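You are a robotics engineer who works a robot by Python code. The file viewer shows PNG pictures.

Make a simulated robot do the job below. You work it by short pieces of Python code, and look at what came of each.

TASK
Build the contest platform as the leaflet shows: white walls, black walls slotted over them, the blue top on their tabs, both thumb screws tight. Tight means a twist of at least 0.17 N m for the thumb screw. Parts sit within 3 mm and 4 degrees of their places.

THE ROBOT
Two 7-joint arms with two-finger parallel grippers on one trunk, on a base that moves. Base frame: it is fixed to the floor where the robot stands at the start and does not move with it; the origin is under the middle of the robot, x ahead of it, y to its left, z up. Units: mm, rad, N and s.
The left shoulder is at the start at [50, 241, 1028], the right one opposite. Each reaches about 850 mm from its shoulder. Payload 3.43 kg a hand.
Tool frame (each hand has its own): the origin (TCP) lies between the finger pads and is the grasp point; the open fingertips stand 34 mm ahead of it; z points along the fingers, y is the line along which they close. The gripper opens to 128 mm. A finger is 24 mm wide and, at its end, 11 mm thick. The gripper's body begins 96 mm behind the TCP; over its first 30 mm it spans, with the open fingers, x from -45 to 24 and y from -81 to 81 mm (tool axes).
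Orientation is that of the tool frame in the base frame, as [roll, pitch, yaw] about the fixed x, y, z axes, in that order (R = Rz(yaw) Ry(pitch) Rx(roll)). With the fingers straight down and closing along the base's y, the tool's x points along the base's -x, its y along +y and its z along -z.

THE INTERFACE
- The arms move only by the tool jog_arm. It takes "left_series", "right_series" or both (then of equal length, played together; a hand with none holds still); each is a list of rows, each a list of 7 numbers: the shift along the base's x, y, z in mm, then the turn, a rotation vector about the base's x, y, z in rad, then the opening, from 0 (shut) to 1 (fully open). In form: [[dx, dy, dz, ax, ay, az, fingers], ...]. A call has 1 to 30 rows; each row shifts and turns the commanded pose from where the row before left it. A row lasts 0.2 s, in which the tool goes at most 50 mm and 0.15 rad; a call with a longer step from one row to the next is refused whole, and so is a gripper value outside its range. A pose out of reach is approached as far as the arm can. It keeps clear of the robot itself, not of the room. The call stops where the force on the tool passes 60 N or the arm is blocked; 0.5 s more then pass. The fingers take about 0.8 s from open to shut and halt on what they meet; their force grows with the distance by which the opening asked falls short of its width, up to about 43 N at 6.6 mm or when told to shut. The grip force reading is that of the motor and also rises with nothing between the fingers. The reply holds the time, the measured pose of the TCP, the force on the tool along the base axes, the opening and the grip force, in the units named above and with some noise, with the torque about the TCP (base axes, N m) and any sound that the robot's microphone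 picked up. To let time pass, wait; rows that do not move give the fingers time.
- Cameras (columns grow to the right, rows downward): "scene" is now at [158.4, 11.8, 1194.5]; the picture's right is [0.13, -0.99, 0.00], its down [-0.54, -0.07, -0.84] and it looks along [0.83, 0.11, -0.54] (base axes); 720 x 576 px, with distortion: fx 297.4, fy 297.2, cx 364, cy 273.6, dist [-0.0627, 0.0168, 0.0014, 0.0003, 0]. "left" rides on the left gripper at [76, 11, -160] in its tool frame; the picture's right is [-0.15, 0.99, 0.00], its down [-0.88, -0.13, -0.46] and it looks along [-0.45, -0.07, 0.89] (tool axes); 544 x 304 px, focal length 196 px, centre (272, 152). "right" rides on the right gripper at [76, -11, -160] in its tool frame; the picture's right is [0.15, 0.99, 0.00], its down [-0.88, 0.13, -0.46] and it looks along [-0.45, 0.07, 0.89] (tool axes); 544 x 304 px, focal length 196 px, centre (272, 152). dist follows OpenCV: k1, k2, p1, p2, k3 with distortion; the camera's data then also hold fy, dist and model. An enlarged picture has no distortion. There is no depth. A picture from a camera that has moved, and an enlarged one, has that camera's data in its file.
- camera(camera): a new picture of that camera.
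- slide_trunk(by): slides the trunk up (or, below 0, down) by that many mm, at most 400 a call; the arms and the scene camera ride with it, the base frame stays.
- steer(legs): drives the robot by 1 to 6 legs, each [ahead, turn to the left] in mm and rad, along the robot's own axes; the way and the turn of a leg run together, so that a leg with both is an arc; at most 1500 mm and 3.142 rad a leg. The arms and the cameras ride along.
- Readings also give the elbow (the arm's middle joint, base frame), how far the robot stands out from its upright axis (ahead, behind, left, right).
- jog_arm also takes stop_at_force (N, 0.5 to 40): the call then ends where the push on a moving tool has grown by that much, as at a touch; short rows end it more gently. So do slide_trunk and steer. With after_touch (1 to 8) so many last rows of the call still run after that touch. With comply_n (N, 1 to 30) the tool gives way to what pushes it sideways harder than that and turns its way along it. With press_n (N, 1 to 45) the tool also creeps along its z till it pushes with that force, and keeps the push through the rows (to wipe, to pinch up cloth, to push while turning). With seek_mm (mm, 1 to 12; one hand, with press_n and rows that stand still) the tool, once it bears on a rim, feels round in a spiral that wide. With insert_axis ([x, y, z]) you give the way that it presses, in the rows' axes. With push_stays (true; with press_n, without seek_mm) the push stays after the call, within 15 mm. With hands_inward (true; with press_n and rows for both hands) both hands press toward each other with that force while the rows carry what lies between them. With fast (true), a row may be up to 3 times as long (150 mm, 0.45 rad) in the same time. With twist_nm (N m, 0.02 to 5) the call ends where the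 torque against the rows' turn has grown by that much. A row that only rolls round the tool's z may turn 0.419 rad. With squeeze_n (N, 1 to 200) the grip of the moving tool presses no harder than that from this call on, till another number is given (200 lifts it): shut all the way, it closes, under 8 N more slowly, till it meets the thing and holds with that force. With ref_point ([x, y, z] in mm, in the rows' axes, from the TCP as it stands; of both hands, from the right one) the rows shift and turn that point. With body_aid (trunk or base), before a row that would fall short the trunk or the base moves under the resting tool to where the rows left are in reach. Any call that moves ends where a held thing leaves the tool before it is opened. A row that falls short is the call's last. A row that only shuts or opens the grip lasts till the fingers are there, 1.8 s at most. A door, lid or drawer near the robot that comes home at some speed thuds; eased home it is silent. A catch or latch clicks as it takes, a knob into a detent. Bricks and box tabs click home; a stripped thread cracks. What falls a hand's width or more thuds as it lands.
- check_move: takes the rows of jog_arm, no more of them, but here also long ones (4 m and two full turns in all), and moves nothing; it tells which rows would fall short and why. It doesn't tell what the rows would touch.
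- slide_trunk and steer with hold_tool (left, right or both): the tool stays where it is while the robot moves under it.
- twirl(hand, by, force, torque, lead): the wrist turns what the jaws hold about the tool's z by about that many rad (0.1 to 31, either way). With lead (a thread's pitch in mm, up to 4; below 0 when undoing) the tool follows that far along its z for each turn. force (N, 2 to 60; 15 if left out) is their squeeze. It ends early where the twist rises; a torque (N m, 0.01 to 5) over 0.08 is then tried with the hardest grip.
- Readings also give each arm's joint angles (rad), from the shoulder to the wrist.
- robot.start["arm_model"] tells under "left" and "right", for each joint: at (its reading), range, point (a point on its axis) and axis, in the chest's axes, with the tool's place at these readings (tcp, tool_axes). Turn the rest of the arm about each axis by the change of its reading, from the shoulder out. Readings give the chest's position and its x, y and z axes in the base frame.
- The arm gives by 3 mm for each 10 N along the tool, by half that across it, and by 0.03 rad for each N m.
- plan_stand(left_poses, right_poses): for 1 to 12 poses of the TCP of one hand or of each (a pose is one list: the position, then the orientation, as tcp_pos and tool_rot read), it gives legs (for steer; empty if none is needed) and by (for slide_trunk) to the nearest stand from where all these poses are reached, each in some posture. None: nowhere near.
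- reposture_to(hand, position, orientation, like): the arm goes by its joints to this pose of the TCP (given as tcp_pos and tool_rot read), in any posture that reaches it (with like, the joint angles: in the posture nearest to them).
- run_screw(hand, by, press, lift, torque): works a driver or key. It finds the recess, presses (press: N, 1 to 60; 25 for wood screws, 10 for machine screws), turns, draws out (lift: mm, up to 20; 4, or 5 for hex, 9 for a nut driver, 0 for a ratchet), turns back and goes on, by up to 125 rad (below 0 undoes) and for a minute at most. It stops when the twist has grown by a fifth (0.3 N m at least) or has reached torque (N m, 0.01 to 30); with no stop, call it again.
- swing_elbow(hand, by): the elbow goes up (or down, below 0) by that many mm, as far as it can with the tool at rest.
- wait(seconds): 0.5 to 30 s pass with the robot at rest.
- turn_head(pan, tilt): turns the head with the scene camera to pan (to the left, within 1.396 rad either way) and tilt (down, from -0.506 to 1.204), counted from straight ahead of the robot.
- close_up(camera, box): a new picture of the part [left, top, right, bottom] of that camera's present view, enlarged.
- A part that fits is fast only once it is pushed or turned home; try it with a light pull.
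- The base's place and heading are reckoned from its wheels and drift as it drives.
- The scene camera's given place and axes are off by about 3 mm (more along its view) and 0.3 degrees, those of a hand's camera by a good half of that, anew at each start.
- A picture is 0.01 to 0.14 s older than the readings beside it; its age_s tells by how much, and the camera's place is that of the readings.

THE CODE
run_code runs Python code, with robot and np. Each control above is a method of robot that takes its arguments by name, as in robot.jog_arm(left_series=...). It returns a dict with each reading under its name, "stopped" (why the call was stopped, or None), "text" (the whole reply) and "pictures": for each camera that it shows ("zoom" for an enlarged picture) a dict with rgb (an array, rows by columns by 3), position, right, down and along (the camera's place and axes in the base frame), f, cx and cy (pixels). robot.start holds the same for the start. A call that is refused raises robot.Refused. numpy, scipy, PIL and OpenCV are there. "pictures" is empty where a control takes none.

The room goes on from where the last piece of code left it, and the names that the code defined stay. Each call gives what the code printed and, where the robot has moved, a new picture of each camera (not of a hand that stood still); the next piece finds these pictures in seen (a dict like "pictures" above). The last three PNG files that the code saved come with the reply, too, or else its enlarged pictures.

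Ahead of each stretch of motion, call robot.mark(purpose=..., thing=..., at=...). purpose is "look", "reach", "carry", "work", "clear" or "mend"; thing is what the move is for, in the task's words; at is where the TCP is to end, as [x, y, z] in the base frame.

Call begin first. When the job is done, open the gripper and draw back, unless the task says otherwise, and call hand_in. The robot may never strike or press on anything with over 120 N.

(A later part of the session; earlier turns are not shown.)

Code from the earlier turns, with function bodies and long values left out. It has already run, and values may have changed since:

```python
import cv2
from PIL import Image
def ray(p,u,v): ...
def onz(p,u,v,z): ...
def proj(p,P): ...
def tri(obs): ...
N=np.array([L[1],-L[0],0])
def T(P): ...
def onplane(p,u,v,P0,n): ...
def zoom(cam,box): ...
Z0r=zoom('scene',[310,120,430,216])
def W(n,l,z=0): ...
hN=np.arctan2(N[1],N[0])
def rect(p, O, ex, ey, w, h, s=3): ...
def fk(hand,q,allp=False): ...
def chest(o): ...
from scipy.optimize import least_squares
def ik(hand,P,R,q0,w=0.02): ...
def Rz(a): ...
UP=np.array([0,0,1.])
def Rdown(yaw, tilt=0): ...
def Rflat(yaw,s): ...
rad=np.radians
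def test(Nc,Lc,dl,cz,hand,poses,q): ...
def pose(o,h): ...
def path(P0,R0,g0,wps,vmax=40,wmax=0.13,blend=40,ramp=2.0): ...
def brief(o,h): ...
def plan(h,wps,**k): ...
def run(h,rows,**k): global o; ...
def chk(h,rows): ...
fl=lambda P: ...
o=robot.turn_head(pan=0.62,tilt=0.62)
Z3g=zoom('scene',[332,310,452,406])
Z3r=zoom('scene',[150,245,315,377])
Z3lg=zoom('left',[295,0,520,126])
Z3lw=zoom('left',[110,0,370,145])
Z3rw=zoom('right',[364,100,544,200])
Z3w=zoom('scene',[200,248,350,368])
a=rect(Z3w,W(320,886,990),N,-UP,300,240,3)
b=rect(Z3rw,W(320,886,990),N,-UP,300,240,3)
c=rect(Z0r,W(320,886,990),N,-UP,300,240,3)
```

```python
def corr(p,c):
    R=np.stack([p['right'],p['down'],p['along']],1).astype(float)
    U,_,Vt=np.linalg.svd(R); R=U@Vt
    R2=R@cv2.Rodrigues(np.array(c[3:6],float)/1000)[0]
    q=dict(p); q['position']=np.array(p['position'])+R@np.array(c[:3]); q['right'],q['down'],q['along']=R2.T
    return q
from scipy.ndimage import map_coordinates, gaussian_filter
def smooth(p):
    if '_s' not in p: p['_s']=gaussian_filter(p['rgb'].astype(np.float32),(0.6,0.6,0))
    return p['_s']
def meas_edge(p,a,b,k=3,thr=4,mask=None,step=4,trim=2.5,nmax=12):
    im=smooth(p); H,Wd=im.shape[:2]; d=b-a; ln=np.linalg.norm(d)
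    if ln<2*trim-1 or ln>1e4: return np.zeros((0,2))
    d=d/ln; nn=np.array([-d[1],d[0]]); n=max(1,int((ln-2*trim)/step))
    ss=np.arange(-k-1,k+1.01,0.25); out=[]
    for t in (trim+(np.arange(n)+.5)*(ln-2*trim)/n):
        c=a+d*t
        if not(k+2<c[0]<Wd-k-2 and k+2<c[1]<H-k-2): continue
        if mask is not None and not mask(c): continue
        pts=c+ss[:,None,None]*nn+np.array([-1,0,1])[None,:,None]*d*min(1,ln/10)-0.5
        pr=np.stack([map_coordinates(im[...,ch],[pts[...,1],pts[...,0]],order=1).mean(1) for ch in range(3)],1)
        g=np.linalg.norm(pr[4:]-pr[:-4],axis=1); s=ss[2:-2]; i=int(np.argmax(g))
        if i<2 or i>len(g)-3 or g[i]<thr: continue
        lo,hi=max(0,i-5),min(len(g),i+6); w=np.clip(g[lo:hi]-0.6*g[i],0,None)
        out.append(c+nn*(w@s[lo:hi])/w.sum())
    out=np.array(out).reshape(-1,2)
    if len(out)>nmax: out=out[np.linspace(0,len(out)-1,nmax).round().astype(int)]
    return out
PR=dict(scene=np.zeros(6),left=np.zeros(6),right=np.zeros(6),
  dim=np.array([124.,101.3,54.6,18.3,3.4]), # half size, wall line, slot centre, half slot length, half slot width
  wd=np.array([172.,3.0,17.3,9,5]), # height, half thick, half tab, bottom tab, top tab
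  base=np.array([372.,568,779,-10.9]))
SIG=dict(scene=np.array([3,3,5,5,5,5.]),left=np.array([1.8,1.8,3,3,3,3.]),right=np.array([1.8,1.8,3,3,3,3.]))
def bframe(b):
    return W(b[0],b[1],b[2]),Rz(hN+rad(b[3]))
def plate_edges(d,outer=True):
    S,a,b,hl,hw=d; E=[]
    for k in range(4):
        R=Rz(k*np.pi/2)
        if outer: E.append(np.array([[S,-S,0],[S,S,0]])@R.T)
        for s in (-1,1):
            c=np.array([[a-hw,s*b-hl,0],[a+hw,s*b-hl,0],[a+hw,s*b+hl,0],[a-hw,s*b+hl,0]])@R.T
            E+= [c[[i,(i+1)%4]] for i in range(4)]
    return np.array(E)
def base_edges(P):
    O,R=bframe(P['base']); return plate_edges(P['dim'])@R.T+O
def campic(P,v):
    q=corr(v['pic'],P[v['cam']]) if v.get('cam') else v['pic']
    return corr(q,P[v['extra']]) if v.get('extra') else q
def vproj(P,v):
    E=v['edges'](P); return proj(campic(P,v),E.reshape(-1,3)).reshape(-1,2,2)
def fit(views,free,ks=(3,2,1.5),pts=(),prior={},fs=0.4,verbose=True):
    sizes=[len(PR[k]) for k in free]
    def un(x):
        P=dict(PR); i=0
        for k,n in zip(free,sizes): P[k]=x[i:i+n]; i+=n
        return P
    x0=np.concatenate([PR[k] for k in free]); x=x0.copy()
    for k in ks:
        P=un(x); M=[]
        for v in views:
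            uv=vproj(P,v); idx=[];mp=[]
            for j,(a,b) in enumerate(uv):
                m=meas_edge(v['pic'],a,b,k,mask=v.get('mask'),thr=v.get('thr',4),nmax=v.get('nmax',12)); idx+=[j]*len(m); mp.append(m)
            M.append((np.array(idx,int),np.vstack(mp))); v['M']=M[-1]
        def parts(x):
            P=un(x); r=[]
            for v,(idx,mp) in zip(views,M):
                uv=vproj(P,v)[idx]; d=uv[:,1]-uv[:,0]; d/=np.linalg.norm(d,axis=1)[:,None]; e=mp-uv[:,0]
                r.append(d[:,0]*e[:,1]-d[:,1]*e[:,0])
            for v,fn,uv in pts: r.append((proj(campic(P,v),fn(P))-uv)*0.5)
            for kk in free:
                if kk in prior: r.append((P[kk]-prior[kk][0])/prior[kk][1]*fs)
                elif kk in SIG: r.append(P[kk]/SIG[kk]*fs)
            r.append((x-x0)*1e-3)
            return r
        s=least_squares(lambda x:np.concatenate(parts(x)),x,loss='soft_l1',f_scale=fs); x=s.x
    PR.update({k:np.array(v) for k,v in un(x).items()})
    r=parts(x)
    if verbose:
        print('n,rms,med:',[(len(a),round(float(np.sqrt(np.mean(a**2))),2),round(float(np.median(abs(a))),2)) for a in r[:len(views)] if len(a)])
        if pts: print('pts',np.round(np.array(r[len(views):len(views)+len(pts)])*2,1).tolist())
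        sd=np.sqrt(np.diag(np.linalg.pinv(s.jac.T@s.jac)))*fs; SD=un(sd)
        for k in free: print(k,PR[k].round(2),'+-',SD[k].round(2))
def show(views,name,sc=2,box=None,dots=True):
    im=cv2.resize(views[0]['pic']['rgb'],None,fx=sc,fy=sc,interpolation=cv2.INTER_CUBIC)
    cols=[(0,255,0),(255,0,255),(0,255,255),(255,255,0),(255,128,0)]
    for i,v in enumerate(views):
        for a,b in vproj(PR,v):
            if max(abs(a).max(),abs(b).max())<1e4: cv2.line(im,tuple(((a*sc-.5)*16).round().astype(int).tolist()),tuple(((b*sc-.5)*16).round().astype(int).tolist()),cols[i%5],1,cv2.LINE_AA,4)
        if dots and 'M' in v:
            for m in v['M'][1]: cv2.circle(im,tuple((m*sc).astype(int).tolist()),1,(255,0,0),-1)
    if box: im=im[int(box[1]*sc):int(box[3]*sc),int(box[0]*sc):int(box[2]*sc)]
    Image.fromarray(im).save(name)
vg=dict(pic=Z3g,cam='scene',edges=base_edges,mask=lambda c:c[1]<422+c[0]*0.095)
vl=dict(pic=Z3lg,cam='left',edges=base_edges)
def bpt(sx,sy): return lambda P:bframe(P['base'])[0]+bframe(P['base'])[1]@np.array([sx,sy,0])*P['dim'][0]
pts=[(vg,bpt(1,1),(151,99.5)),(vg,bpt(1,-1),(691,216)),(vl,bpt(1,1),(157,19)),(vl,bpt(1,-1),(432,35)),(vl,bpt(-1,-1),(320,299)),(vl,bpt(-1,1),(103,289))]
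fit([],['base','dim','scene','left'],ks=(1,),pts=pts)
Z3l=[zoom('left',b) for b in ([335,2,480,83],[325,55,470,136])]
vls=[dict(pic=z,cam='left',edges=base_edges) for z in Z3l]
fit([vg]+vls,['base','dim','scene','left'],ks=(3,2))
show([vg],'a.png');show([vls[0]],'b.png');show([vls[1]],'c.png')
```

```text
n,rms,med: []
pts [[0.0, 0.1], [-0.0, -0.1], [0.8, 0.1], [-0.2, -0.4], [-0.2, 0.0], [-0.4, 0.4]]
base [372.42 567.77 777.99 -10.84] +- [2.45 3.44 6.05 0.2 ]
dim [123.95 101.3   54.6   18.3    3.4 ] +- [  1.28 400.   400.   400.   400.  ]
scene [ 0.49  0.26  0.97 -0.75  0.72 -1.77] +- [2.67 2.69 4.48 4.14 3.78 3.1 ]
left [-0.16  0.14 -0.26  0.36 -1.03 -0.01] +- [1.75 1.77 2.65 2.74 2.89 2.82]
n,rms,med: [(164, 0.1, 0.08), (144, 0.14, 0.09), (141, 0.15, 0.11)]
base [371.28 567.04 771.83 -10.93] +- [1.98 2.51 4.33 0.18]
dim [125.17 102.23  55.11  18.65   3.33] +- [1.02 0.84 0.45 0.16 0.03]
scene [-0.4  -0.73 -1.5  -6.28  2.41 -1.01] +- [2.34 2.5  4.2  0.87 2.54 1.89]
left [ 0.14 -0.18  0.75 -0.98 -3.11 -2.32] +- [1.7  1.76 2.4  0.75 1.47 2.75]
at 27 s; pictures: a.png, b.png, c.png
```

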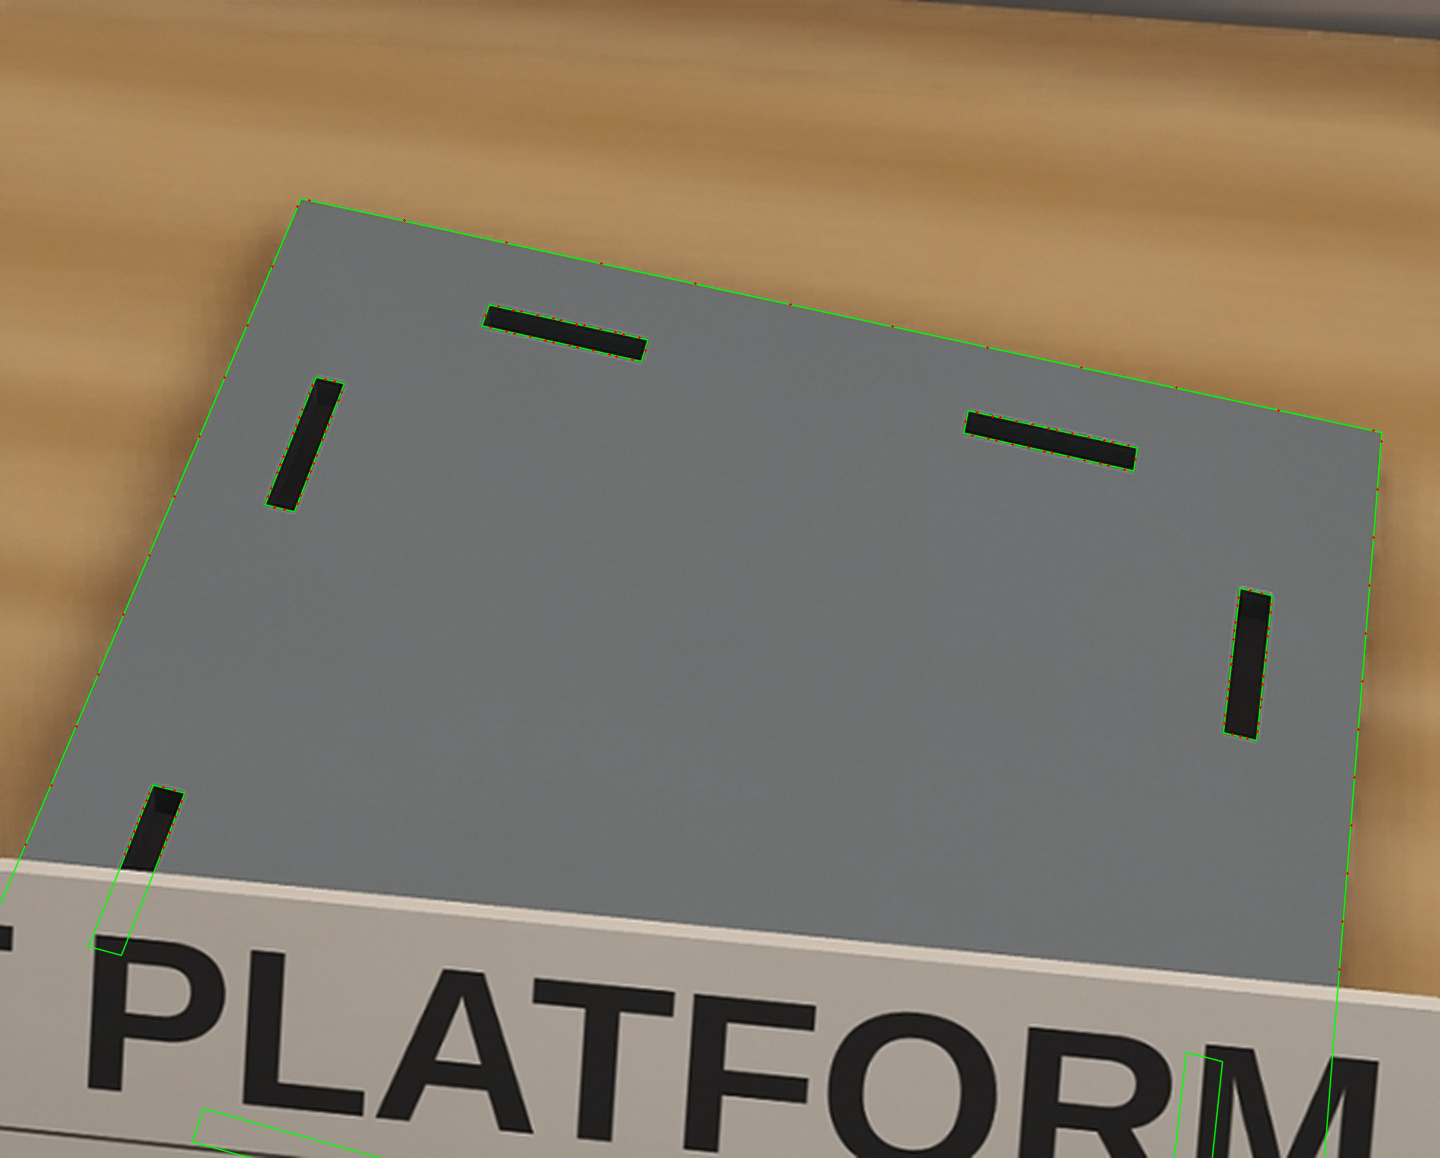

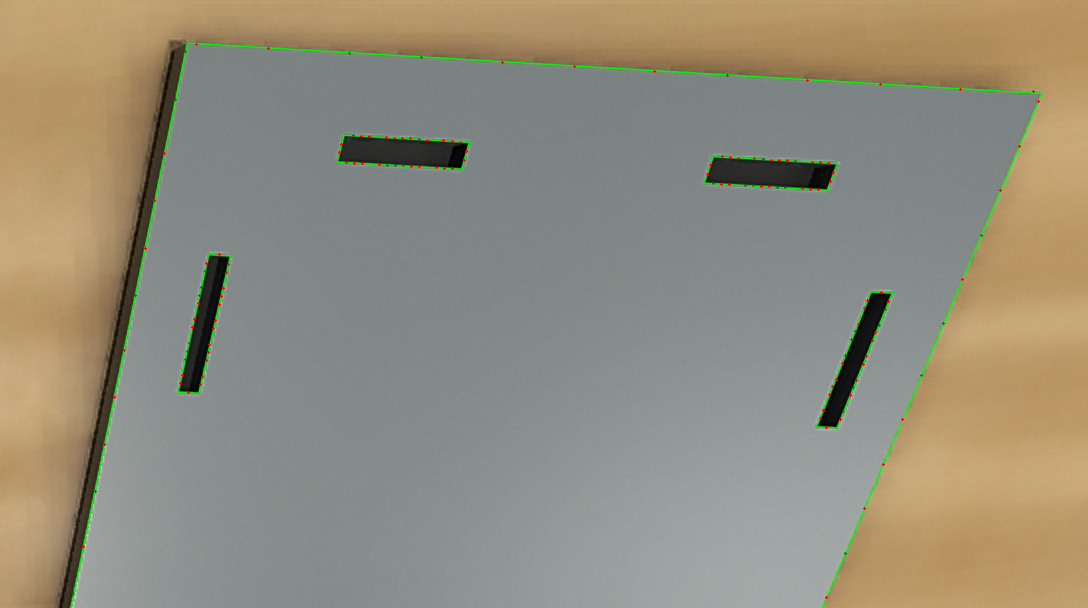

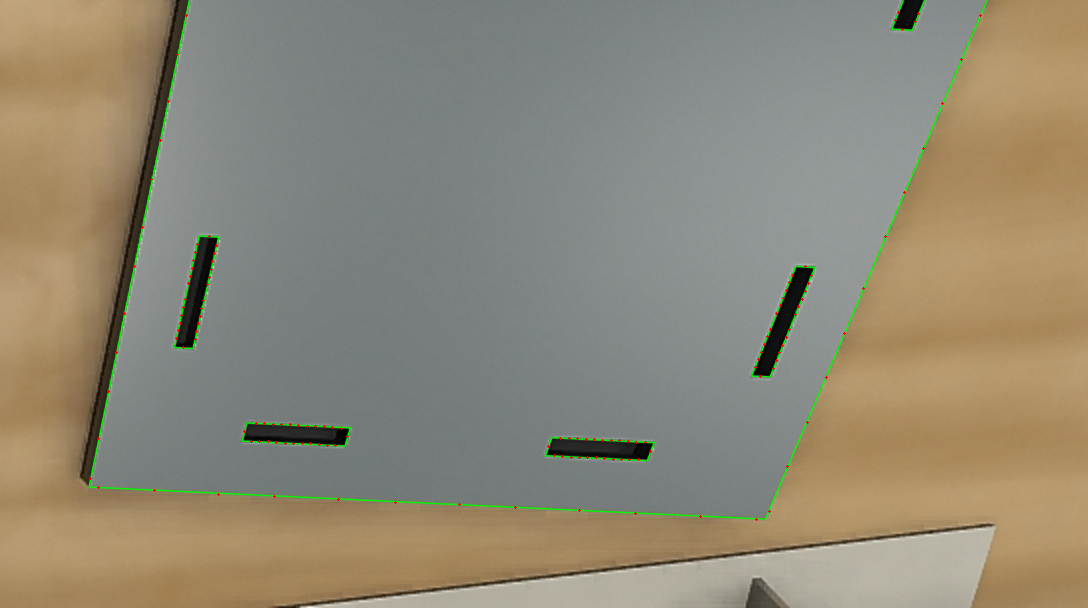

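```python
def wall_outline(P,white=True):
    S,a,b,hl,hw=P['dim']; H,t,ht,tb,tt=P['wd']; sw=3.5; ch=3
    E=[] # (x0,z0,x1,z1,nx,nz,name)
    for s in (-1,1):
        E.append((s*S,0,s*S,-H,s,0,'end'))
        E.append((s*(b-ht+2),tt,s*(b+ht-2),tt,0,1,'toptab'))
        E.append((s*(b-ht+2),-H-tb,s*(b+ht-2),-H-tb,0,-1,'bottab'))
        E.append((s*(b-ht),-H,s*(b-ht),-H-tb+2,-s,0,'bottabside'))
        E.append((s*(b+ht),-H,s*(b+ht),-H-tb+2,s,0,'bottabside'))
        if white:
            E+=[(s*4,0,s*(b-ht),0,0,1,'top'),(s*(b+ht),0,s*(a-sw-ch),0,0,1,'top'),(s*(a+sw+ch),0,s*S,0,0,1,'top'),
                (s*(a-sw),-5,s*(a-sw),-H/2,0,0,'slot'),(s*(a+sw),-5,s*(a+sw),-H/2,0,0,'slot'),
                (0,-H,s*(b-ht),-H,0,-1,'bot'),(s*(b+ht),-H,s*S,-H,0,-1,'bot')]
        else:
            E+=[(0,0,s*(b-ht),0,0,1,'top'),(s*(b+ht),0,s*S,0,0,1,'top'),
                (s*(a-sw),-H+5,s*(a-sw),-H/2,0,0,'slot'),(s*(a+sw),-H+5,s*(a+sw),-H/2,0,0,'slot'),
                (0,-H,s*(b-ht),-H,0,-1,'bot'),(s*(b+ht),-H,s*(a-sw-ch),-H,0,-1,'bot'),(s*(a+sw+ch),-H,s*S,-H,0,-1,'bot')]
    return E
def wframe(w): # n,l,z,yaw deg,lean deg (about length),pitch deg
    return W(w[0],w[1],w[2]),Rz(hN+rad(w[3]))@cv2.Rodrigues(np.array([rad(w[4]),rad(w[5]),0.]))[0]
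def wallview(pic,cam,frame,white=True,names=None,keep=None,**k):
    fr=(lambda P:wframe(P[frame])) if isinstance(frame,str) else frame
    O,R=fr(PR); c=R.T@(np.array(pic['position'])-O); sy=np.sign(c[1]); sel=[]
    for i,e in enumerate(wall_outline(PR,white)):
        if names and e[6] not in names: continue
        if keep and not keep(e): continue
        sel.append((i,sy))
        if e[6] in('end','top','toptab') and (c[0]-e[0])*e[4]+(c[2]-e[1])*e[5]>0: sel.append((i,-sy))
    def edges(P):
        E=wall_outline(P,white); t=P['wd'][1]; O,R=fr(P)
        return np.array([[[E[i][0],s*t,E[i][1]],[E[i][2],s*t,E[i][3]]] for i,s in sel])@R.T+O
    return dict(pic=pic,cam=cam,edges=edges,**k)
def wpt(key,sx,sy,sz): 
    def f(P):
        O,R=wframe(P[key]); return O+R@np.array([sx*P['dim'][0],sy*P['wd'][1],-sz*P['wd'][0]])
    return f
for k,l in dict(W1=886,B1=944,W2=1002,B2=1060).items(): PR[k]=np.array([461.,l,965,0,0,0])
vs=dict(pic=Z3r,cam='scene'); vw=dict(pic=Z3w,cam='scene'); vh=dict(pic=Z3lw,cam='left')
pts=[(vw,wpt('W1',-1,-1,0),(189,329.5)),(vw,wpt('W1',-1,1,0),(174,328)),(vw,wpt('W1',1,-1,0),(387,21)),(vs,wpt('W1',-1,-1,1),(466,548)),(vh,wpt('W1',-1,0,0),(335,278)),
(vs,wpt('W2',-1,0,0),(156,291)),(vs,wpt('W2',1,0,0),(390,25)),(vs,wpt('W2',-1,0,1),(265,528)),(vh,wpt('W2',-1,0,0),(201,294)),
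(vs,wpt('B1',-1,0,0),(270,301)),(vs,wpt('B1',1,0,0),(478,30)),(vs,wpt('B1',-1,0,1),(362,538)),(vh,wpt('B1',-1,0,0),(268,286)),
(vs,wpt('B2',-1,0,0),(44,282)),(vs,wpt('B2',1,0,0),(304,20)),(vs,wpt('B2',-1,0,1),(168,519)),(vh,wpt('B2',-1,0,0),(136,302))]
wp={k:(PR[k].copy(),np.array([50,50,50,5,5,0.01])) for k in ('W1','W2','B1','B2')}
fit([vg]+vls,['base','dim','scene','left','W1','W2','B1','B2','wd'],ks=(2,),pts=pts,prior=wp)
V3=[wallview(Z3w,'scene','W1',names=('end','top','toptab','bot')),wallview(Z3lw,'left','W1',names=('top','toptab')),wallview(Z3r,'scene','W2',names=('end','top','toptab'),keep=lambda e:not(e[6]=='end' and e[0]>0)),wallview(Z3lw,'left','W2',names=('top','toptab'))]
fit([vg]+vls+V3,['base','dim','scene','left','W1','W2','B1','B2','wd'],ks=(2,1.5),pts=pts,prior=wp)
show([V3[0]],'a.png');show([V3[1],V3[3]],'b.png')
```

```text
n,rms,med: [(164, 0.1, 0.08), (144, 0.14, 0.09), (141, 0.15, 0.11)]
pts [[0.1, -0.0], [0.1, 0.0], [0.0, -0.1], [-0.0, 0.1], [-0.3, 0.1], [0.0, 0.3], [0.0, -0.4], [-0.0, 0.1], [-0.1, -0.1], [0.3, -0.0], [-0.0, 0.1], [0.0, 0.0], [-0.5, 0.4], [-0.1, 0.4], [0.0, -0.4], [0.0, -0.2], [0.2, -0.2]]
base [371.35 567.1  772.02 -10.93] +- [1.96 2.5  4.25 0.18]
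dim [125.13 102.2   55.09  18.65   3.33] +- [1.01 0.82 0.45 0.16 0.03]
scene [-0.39 -0.67 -1.42 -6.03  2.33 -1.02] +- [2.33 2.47 4.16 0.75 2.53 1.88]
left [ 0.13 -0.17  0.7  -0.96 -3.07 -2.37] +- [1.7  1.75 2.37 0.73 1.46 2.75]
W1 [460.63 885.41 965.32  -0.58   1.58   0.  ] +- [2.04 1.78 3.04 0.22 0.19 0.01]
W2 [ 462.47 1001.72  965.35   -0.59    1.44    0.  ] +- [2.13 2.29 3.06 0.23 0.2  0.01]
B1 [461.26 942.95 965.44  -0.76   1.53  -0.  ] +- [2.1  2.   3.06 0.23 0.2  0.01]
B2 [ 463.19 1059.92  965.27   -0.52    1.65    0.  ] +- [2.21 2.64 3.07 0.23 0.21 0.01]
wd [184.6    3.29  17.3    9.     5.  ] +- [  1.57   0.25 400.   400.   400.  ]
n,rms,med: [(164, 0.1, 0.07), (144, 0.14, 0.1), (141, 0.15, 0.11), (200, 0.24, 0.05), (102, 0.16, 0.1), (145, 0.21, 0.07), (107, 0.13, 0.09)]
pts [[-1.3, -0.0], [-0.2, 0.1], [0.5, 0.0], [-0.9, 0.5], [-0.6, 0.4], [-0.8, 0.5], [0.8, -0.1], [-1.8, 0.6], [-0.4, 0.4], [0.3, -0.2], [-0.0, 0.1], [-0.0, 0.2], [-0.6, 0.4], [-0.0, 0.3], [0.0, -0.4], [0.0, 0.0], [0.0, -0.2]]
base [371.15 567.38 772.45 -10.93] +- [1.94 2.47 4.21 0.17]
dim [125.03 102.12  55.05  18.63   3.33] +- [1.   0.82 0.44 0.15 0.03]
scene [-0.26 -0.7  -1.31 -5.98  1.9  -0.82] +- [2.3  2.47 4.13 0.55 2.44 1.81]
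left [ 0.09 -0.14  0.75 -1.25 -3.11 -2.1 ] +- [1.69 1.75 2.37 0.62 1.41 2.64]
W1 [460.32 885.31 965.63  -0.78   1.61   0.  ] +- [2.   1.72 2.99 0.17 0.07 0.01]
W2 [ 462.02 1001.55  965.65   -0.8     1.71   -0.  ] +- [2.1  2.24 3.02 0.17 0.1  0.01]
B1 [461.19 943.04 965.69  -0.76   1.59  -0.  ] +- [2.08 2.   3.05 0.23 0.2  0.01]
B2 [ 463.09 1059.96  965.58   -0.51    1.73    0.  ] +- [2.18 2.62 3.05 0.23 0.2  0.01]
wd [184.91   3.06  17.33   9.     5.72] +- [  1.52   0.03 399.99 400.     0.06]
at 27 s; pictures: a.png, b.png
```

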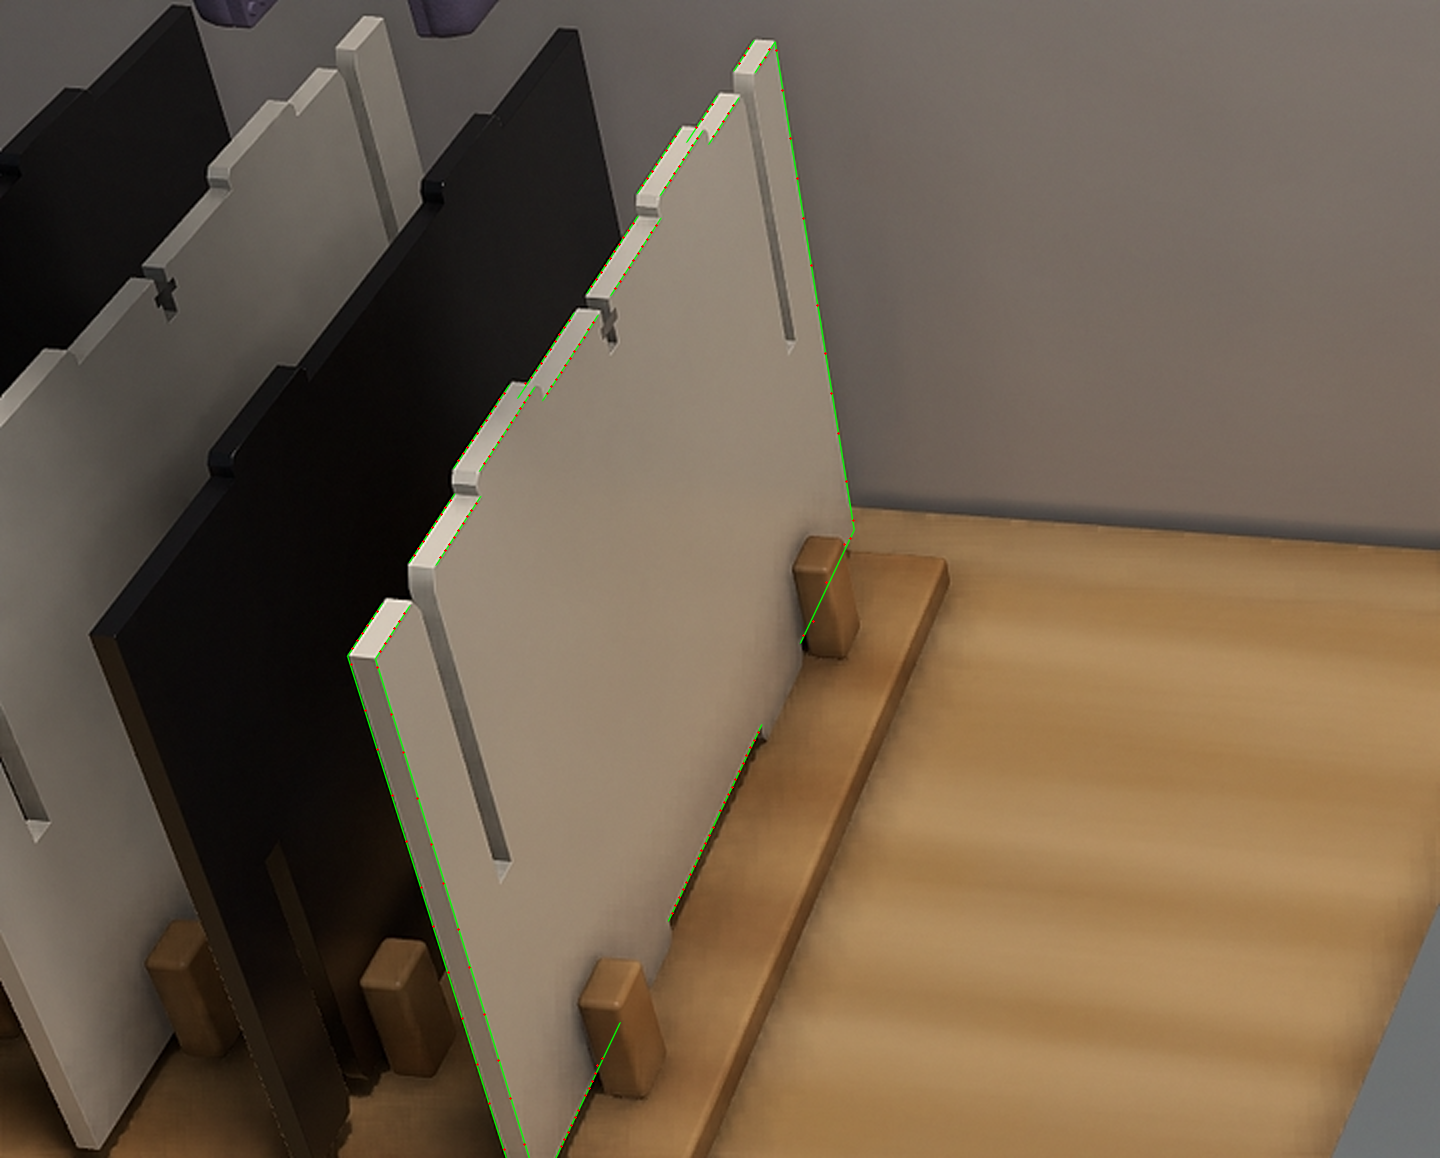

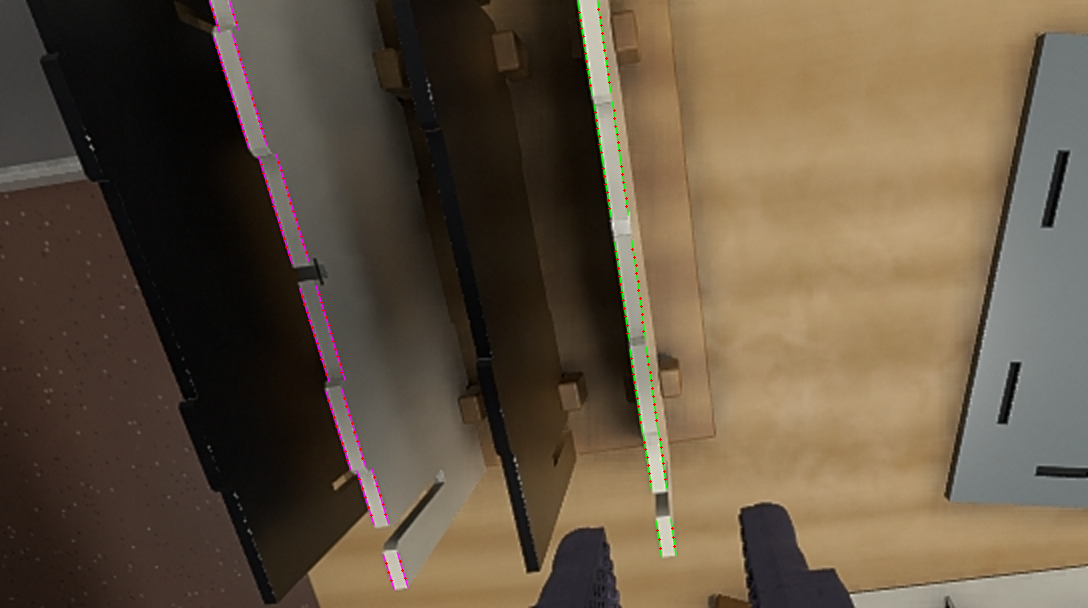

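```python
GX=-19.; GD=30.
def grasp_pose(w,up=0,gx=None):
    O,R=wframe(w); gx=GX if gx is None else gx
    return O+R@np.array([gx,0,-GD+up]), R@np.diag([1.,-1,-1])
Pg,Rg=grasp_pose(PR['W1'],80)
robot.mark(purpose='reach',thing='first white wall',at=fl(grasp_pose(PR['W1'])[0]))
rows=plan('left',[(Pg,Rg,0.22)])
run('left',rows); print(T(Pg))
Z4a=zoom('left',[180,0,420,134]); Z4b=zoom('left',[365,40,544,140]); Z4s=zoom('scene',[190,200,330,312])
```

```text
left T [ 440.9  884.5 1015.7] rot [-3.112, 0.0, -0.887] F [-0.6, -0.7, -0.9] M [-0.02, 0.0, 0.03] w 28.9 ff 0.0 q [2.061, 1.323, -2.082, 1.382, -1.478, 1.576, 0.536] stopped None
   | left joints allow a turn about the tool's z of: [3.491, -2.443]
[ 441.305  884.161 1015.61 ]
at 28 s; pictures: scene, left, 039_zoom.png, 040_zoom.png, 041_zoom.png
```

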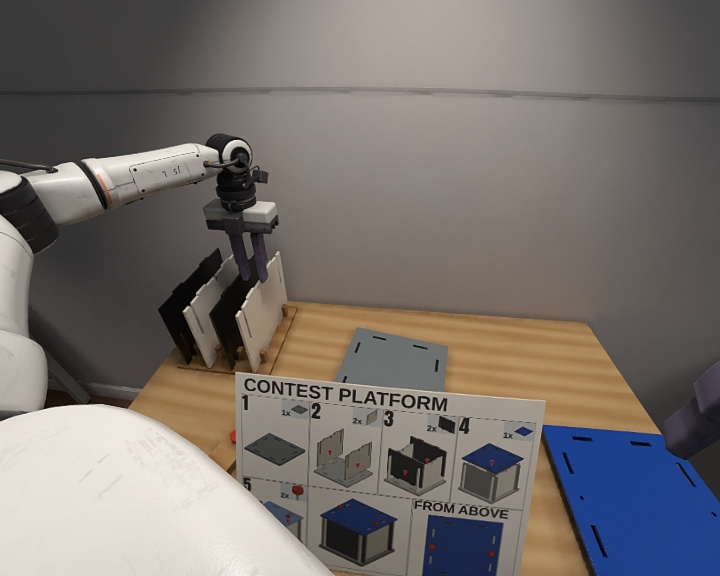

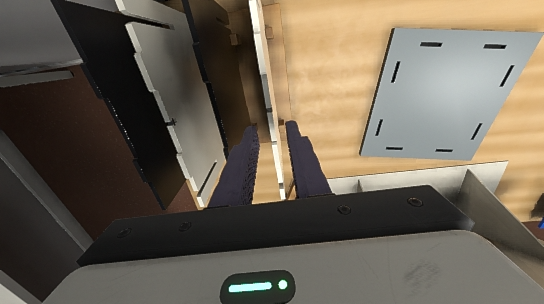

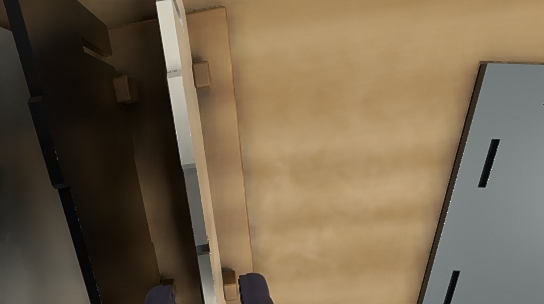

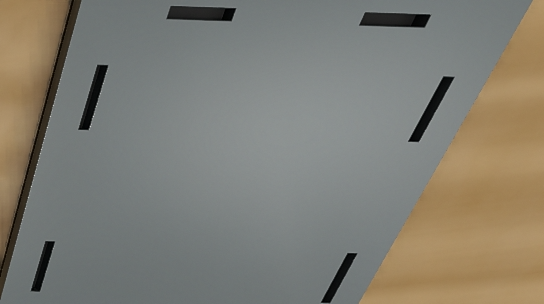

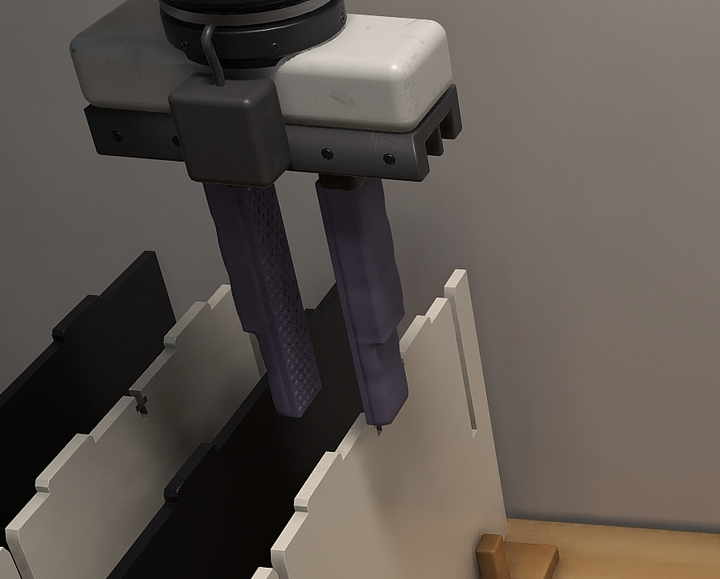

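```python
for z in (Z4a,Z4b,seen['left']): print(z['position'],np.array(z['along'])*1000,np.array(z['right'])*1000)
print(Z4s['position'],Z3g['position'],np.array(Z4s['along'])*1000,np.array(Z3g['along'])*1000)
Z4c=zoom('left',[350,70,530,170]); Z4f=zoom('left',[226,100,316,150])
PR['e3']=np.zeros(6);PR['e4']=np.zeros(6)
ES=np.array([.3,.3,.3,.5,.5,.5]); SIG['e3']=ES;SIG['e4']=ES
for v in vls+[V3[1],V3[3]]: v['extra']='e3'
V4=[wallview(Z4a,'left','W1',names=('top','toptab'),extra='e4'),dict(pic=Z4b,cam='left',edges=base_edges,extra='e4'),dict(pic=Z4c,cam='left',edges=base_edges,extra='e4')]
fit([vg]+vls+V3+V4,['base','dim','scene','left','W1','W2','B1','B2','wd','e3','e4'],ks=(3,1.5),pts=pts,prior=wp)
show([V4[0]],'a.png')
def finger_edges(oo,h):
    P0,R=pose(oo,h); w=oo[h+'_gripper_width']/2
    E=[]
    for s in (-1,1): E+=[[[12,s*w,34],[12,s*w,-60]],[[-12,s*w,34],[-12,s*w,-60]],[[12,s*w,34],[-12,s*w,34]],[[12,s*w,34],[12,s*(w+11),34]]]
    E=np.array(E)@R.T+P0
    return lambda P:E
show([dict(pic=Z4f,cam='left',edges=finger_edges(o,'left')),wallview(Z4f,'left','W1',names=('top','toptab'),extra='e4')],'b.png')
show([dict(pic=Z4s,cam='scene',edges=finger_edges(o,'left'))],'c.png',sc=3,box=[200,200,450,450])
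```

```text
[1524.5   77.  1175.5] [-210.7  411.6 -886.6] [-859.  -510.9  -33. ]
[1524.5   77.  1175.5] [-210.7  411.6 -886.6] [-859.  -510.9  -33. ]
[1524.5   77.  1175.5] [-210.7  411.6 -886.6] [-859.  -510.9  -33. ]
[ 941.2  345.2 1379.5] [ 941.2  345.1 1379.5] [ 581.8 -569.6 -580.5] [ 581.7 -569.7 -580.6]
n,rms,med: [(163, 0.13, 0.1), (144, 0.15, 0.08), (141, 0.14, 0.1), (200, 0.23, 0.05), (102, 0.18, 0.13), (146, 0.22, 0.09), (107, 0.14, 0.1), (91, 0.19, 0.11), (181, 0.11, 0.09), (176, 0.12, 0.1)]
pts [[-1.3, -0.0], [-0.2, 0.1], [0.5, 0.0], [-0.9, 0.5], [-0.5, 0.4], [-0.8, 0.5], [0.8, -0.1], [-1.8, 0.6], [-0.3, 0.4], [0.3, -0.2], [-0.0, 0.1], [-0.0, 0.2], [-0.6, 0.3], [-0.1, 0.3], [0.0, -0.4], [0.0, 0.1], [0.1, -0.2]]
base [371.22 567.06 771.94 -10.93] +- [1.9  1.87 2.63 0.17]
dim [125.16 102.21  55.1   18.64   3.31] +- [0.48 0.4  0.22 0.08 0.02]
scene [-0.06 -0.51 -1.61 -5.97  1.97 -0.87] +- [2.11 2.17 2.68 0.55 2.39 1.79]
left [-0.22 -0.13  0.66 -0.52 -2.36 -2.8 ] +- [1.62 1.72 2.23 0.82 1.59 2.63]
W1 [460.51 885.29 965.25  -0.78   1.61   0.  ] +- [1.85 1.62 2.28 0.17 0.07 0.01]
W2 [ 462.19 1001.62  965.29   -0.79    1.72    0.  ] +- [1.94 1.73 2.29 0.17 0.1  0.01]
B1 [461.4  943.11 965.28  -0.76   1.58  -0.  ] +- [1.95 1.74 2.36 0.23 0.2  0.01]
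B2 [ 463.26 1060.1   965.21   -0.51    1.72    0.  ] +- [2.04 1.92 2.36 0.22 0.2  0.01]
wd [185.12   3.05  17.22   9.     5.73] +- [  0.81   0.02 399.99 400.     0.05]
e3 [ 0.28 -0.04  0.2  -0.47 -0.55  0.64] +- [0.27 0.26 0.33 0.67 0.75 0.81]
e4 [-0.04 -0.1  -0.17  1.06  2.54 -0.81] +- [0.25 0.3  0.31 0.81 0.84 0.83]
at 28 s; pictures: a.png, b.png, c.png
```

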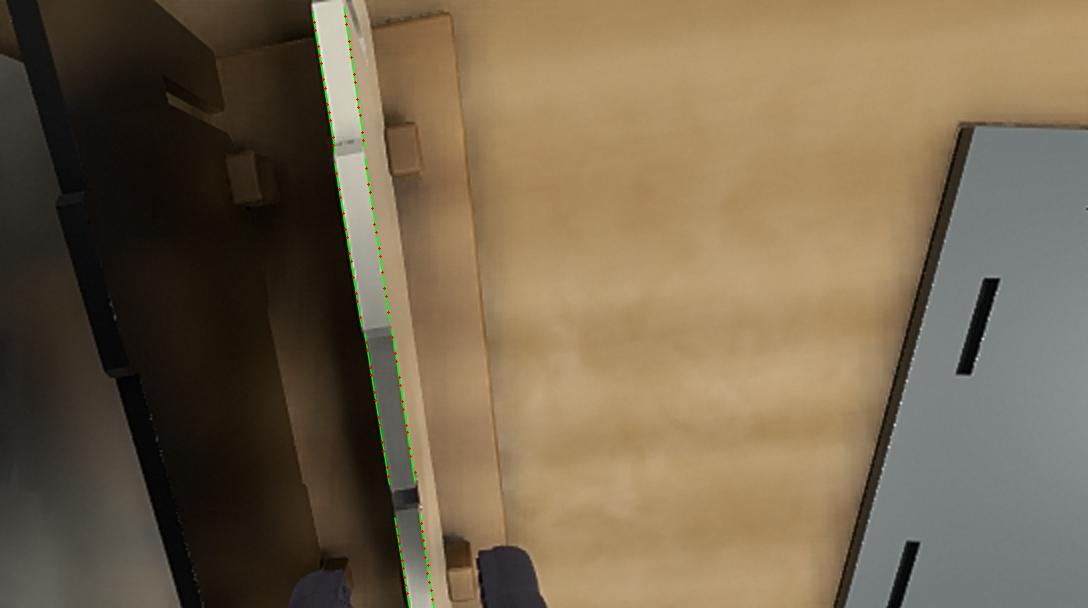

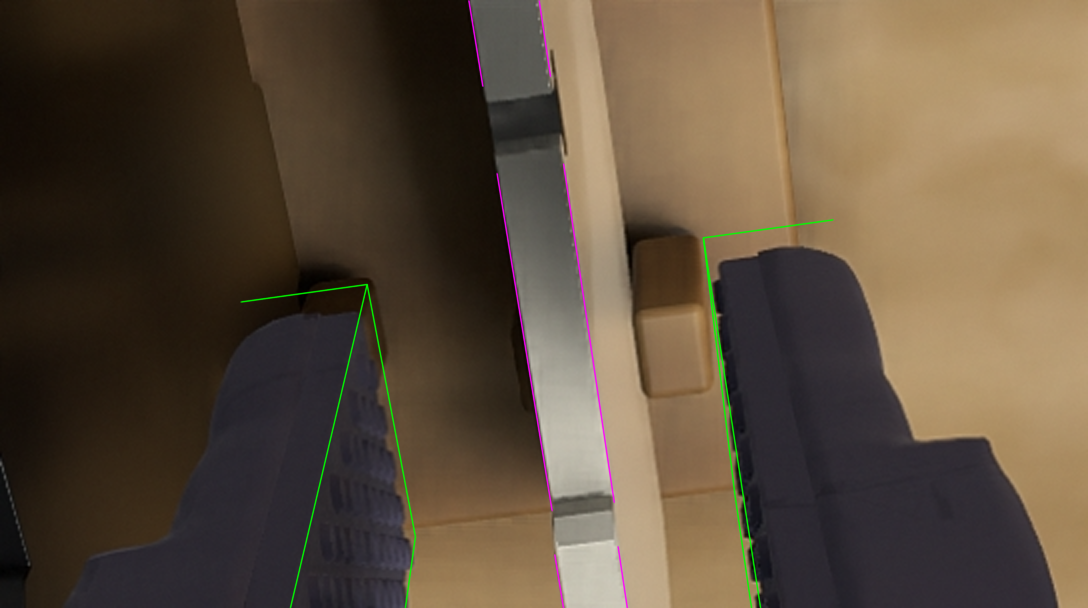

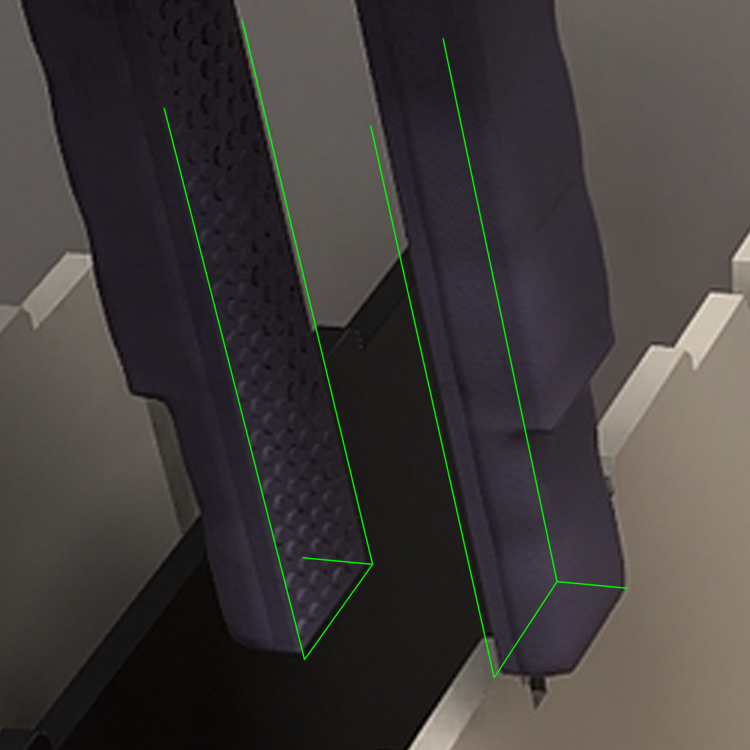

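```python
Pg,Rg=grasp_pose(PR['W1'],0)
still=lambda g,n:[[0,0,0,0,0,0,g]]*n
rows=plan('left',[(Pg,Rg,0.16)],vmax=25)+still(0,3)
run('left',rows); print(T(Pg))
```

```text
left T [443.1 886.6 934.7] rot [-3.11, 0.002, -0.882] F [-0.2, 1.2, -0.4] M [0.07, -0.11, -0.06] w 5.6 ff 43.0 q [1.874, 1.311, -2.114, 1.361, -1.468, 1.361, 0.534] stopped None
   | left_mean force: [0.62, 0.87, 0.05]
   | right_mean force: [-0.05, -0.09, 0.06]
   | left joints allow a turn about the tool's z of: [3.491, -2.443]
[441.518 886.395 935.26 ]
at 31 s; pictures: scene, left
```

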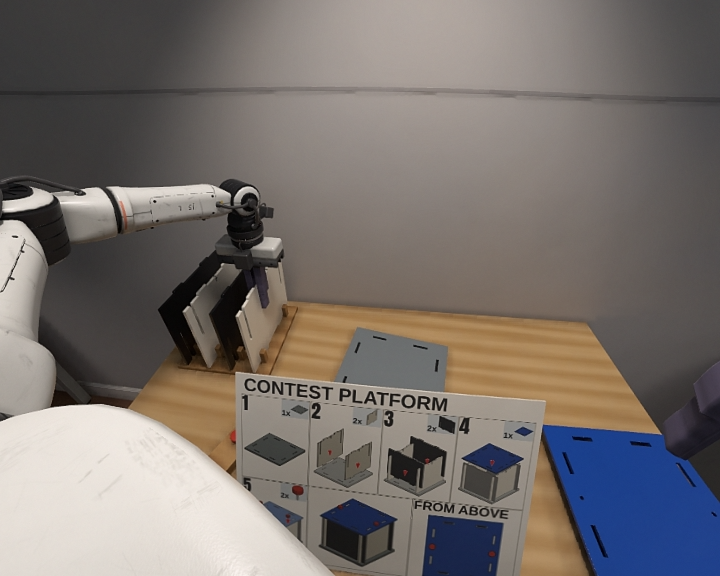

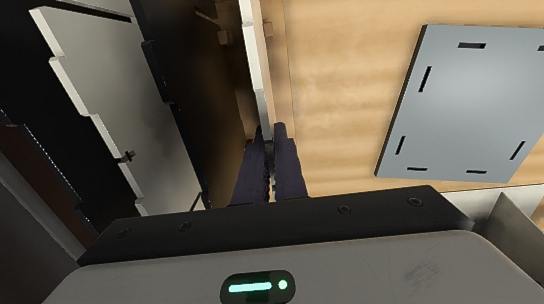

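```python
FL=np.diag([1.,-1,-1])
def set_hold(key,wkey):
    P0,R=pose(o,'left'); O,Rw=wframe(PR[wkey]); t=R.T@(O-P0); rv=cv2.Rodrigues(R.T@Rw@FL)[0].ravel()*1000
    PR[key]=np.array([t[0],0,t[2],0,rv[1],0]); print('hold',t,rv)
def held(oo,key):
    P0,R=pose(oo,'left')
    return lambda P:(P0+R@P[key][:3], R@cv2.Rodrigues(P[key][3:]/1000)[0]@FL)
def tcp_for(O,Rw,key):
    R=Rw@FL@cv2.Rodrigues(PR[key][3:]/1000)[0].T; return O-R@PR[key][:3],R
def slot_frame(side,up=0,P=None,bk='base'):
    P=P or PR; O,R=bframe(P[bk]); a=P['dim'][1]
    off,yw={'far':((a,0),-90),'near':((-a,0),-90),'left':((0,a),0),'right':((0,-a),0)}[side]
    return O+R@np.array([off[0],off[1],P['wd'][0]+up]),R@Rz(rad(yw))
set_hold('h1','W1')
P0,R0_=pose(o,'left')
Pt,Rt=tcp_for(*slot_frame('far',22),'h1')
Pl=P0-R0_[:,2]*75
rows=plan('left',[(Pl,R0_,0),(Pt+UP*35,Rt,0),(Pt,Rt,0)],vmax=30,wmax=0.12,blend=[20,25])
chk('left',rows)
robot.mark(purpose='carry',thing='first white wall',at=fl(Pt-UP*22))
run('left',rows+still(0,3)); print(T(Pt))
Z5s=zoom('scene',[322,255,482,383]); Z5a=zoom('left',[160,0,400,134]); Z5b=zoom('left',[215,15,315,71])
```

```text
hold [ 17.35    0.087 -30.601] [-3.542  2.039  1.738]
21 every row is in reach
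left T [474.5 564.2 950.8] rot [-3.139, 0.0, -2.633] F [-0.3, 0.8, -2.9] M [0.02, -0.07, 0.02] w 5.6 ff 43.0 q [1.634, 0.476, -1.873, 0.81, -1.34, 1.414, -0.932] stopped None
   | left_mean force: [-0.09, 0.21, -3.4]
   | right_mean force: [-0.15, -0.1, 0.3]
   | left joints allow a turn about the tool's z of: [2.094, -4.014]
[474.874 564.779 948.494]
at 36 s; pictures: scene, left, 049_zoom.png, 050_zoom.png, 051_zoom.png
```

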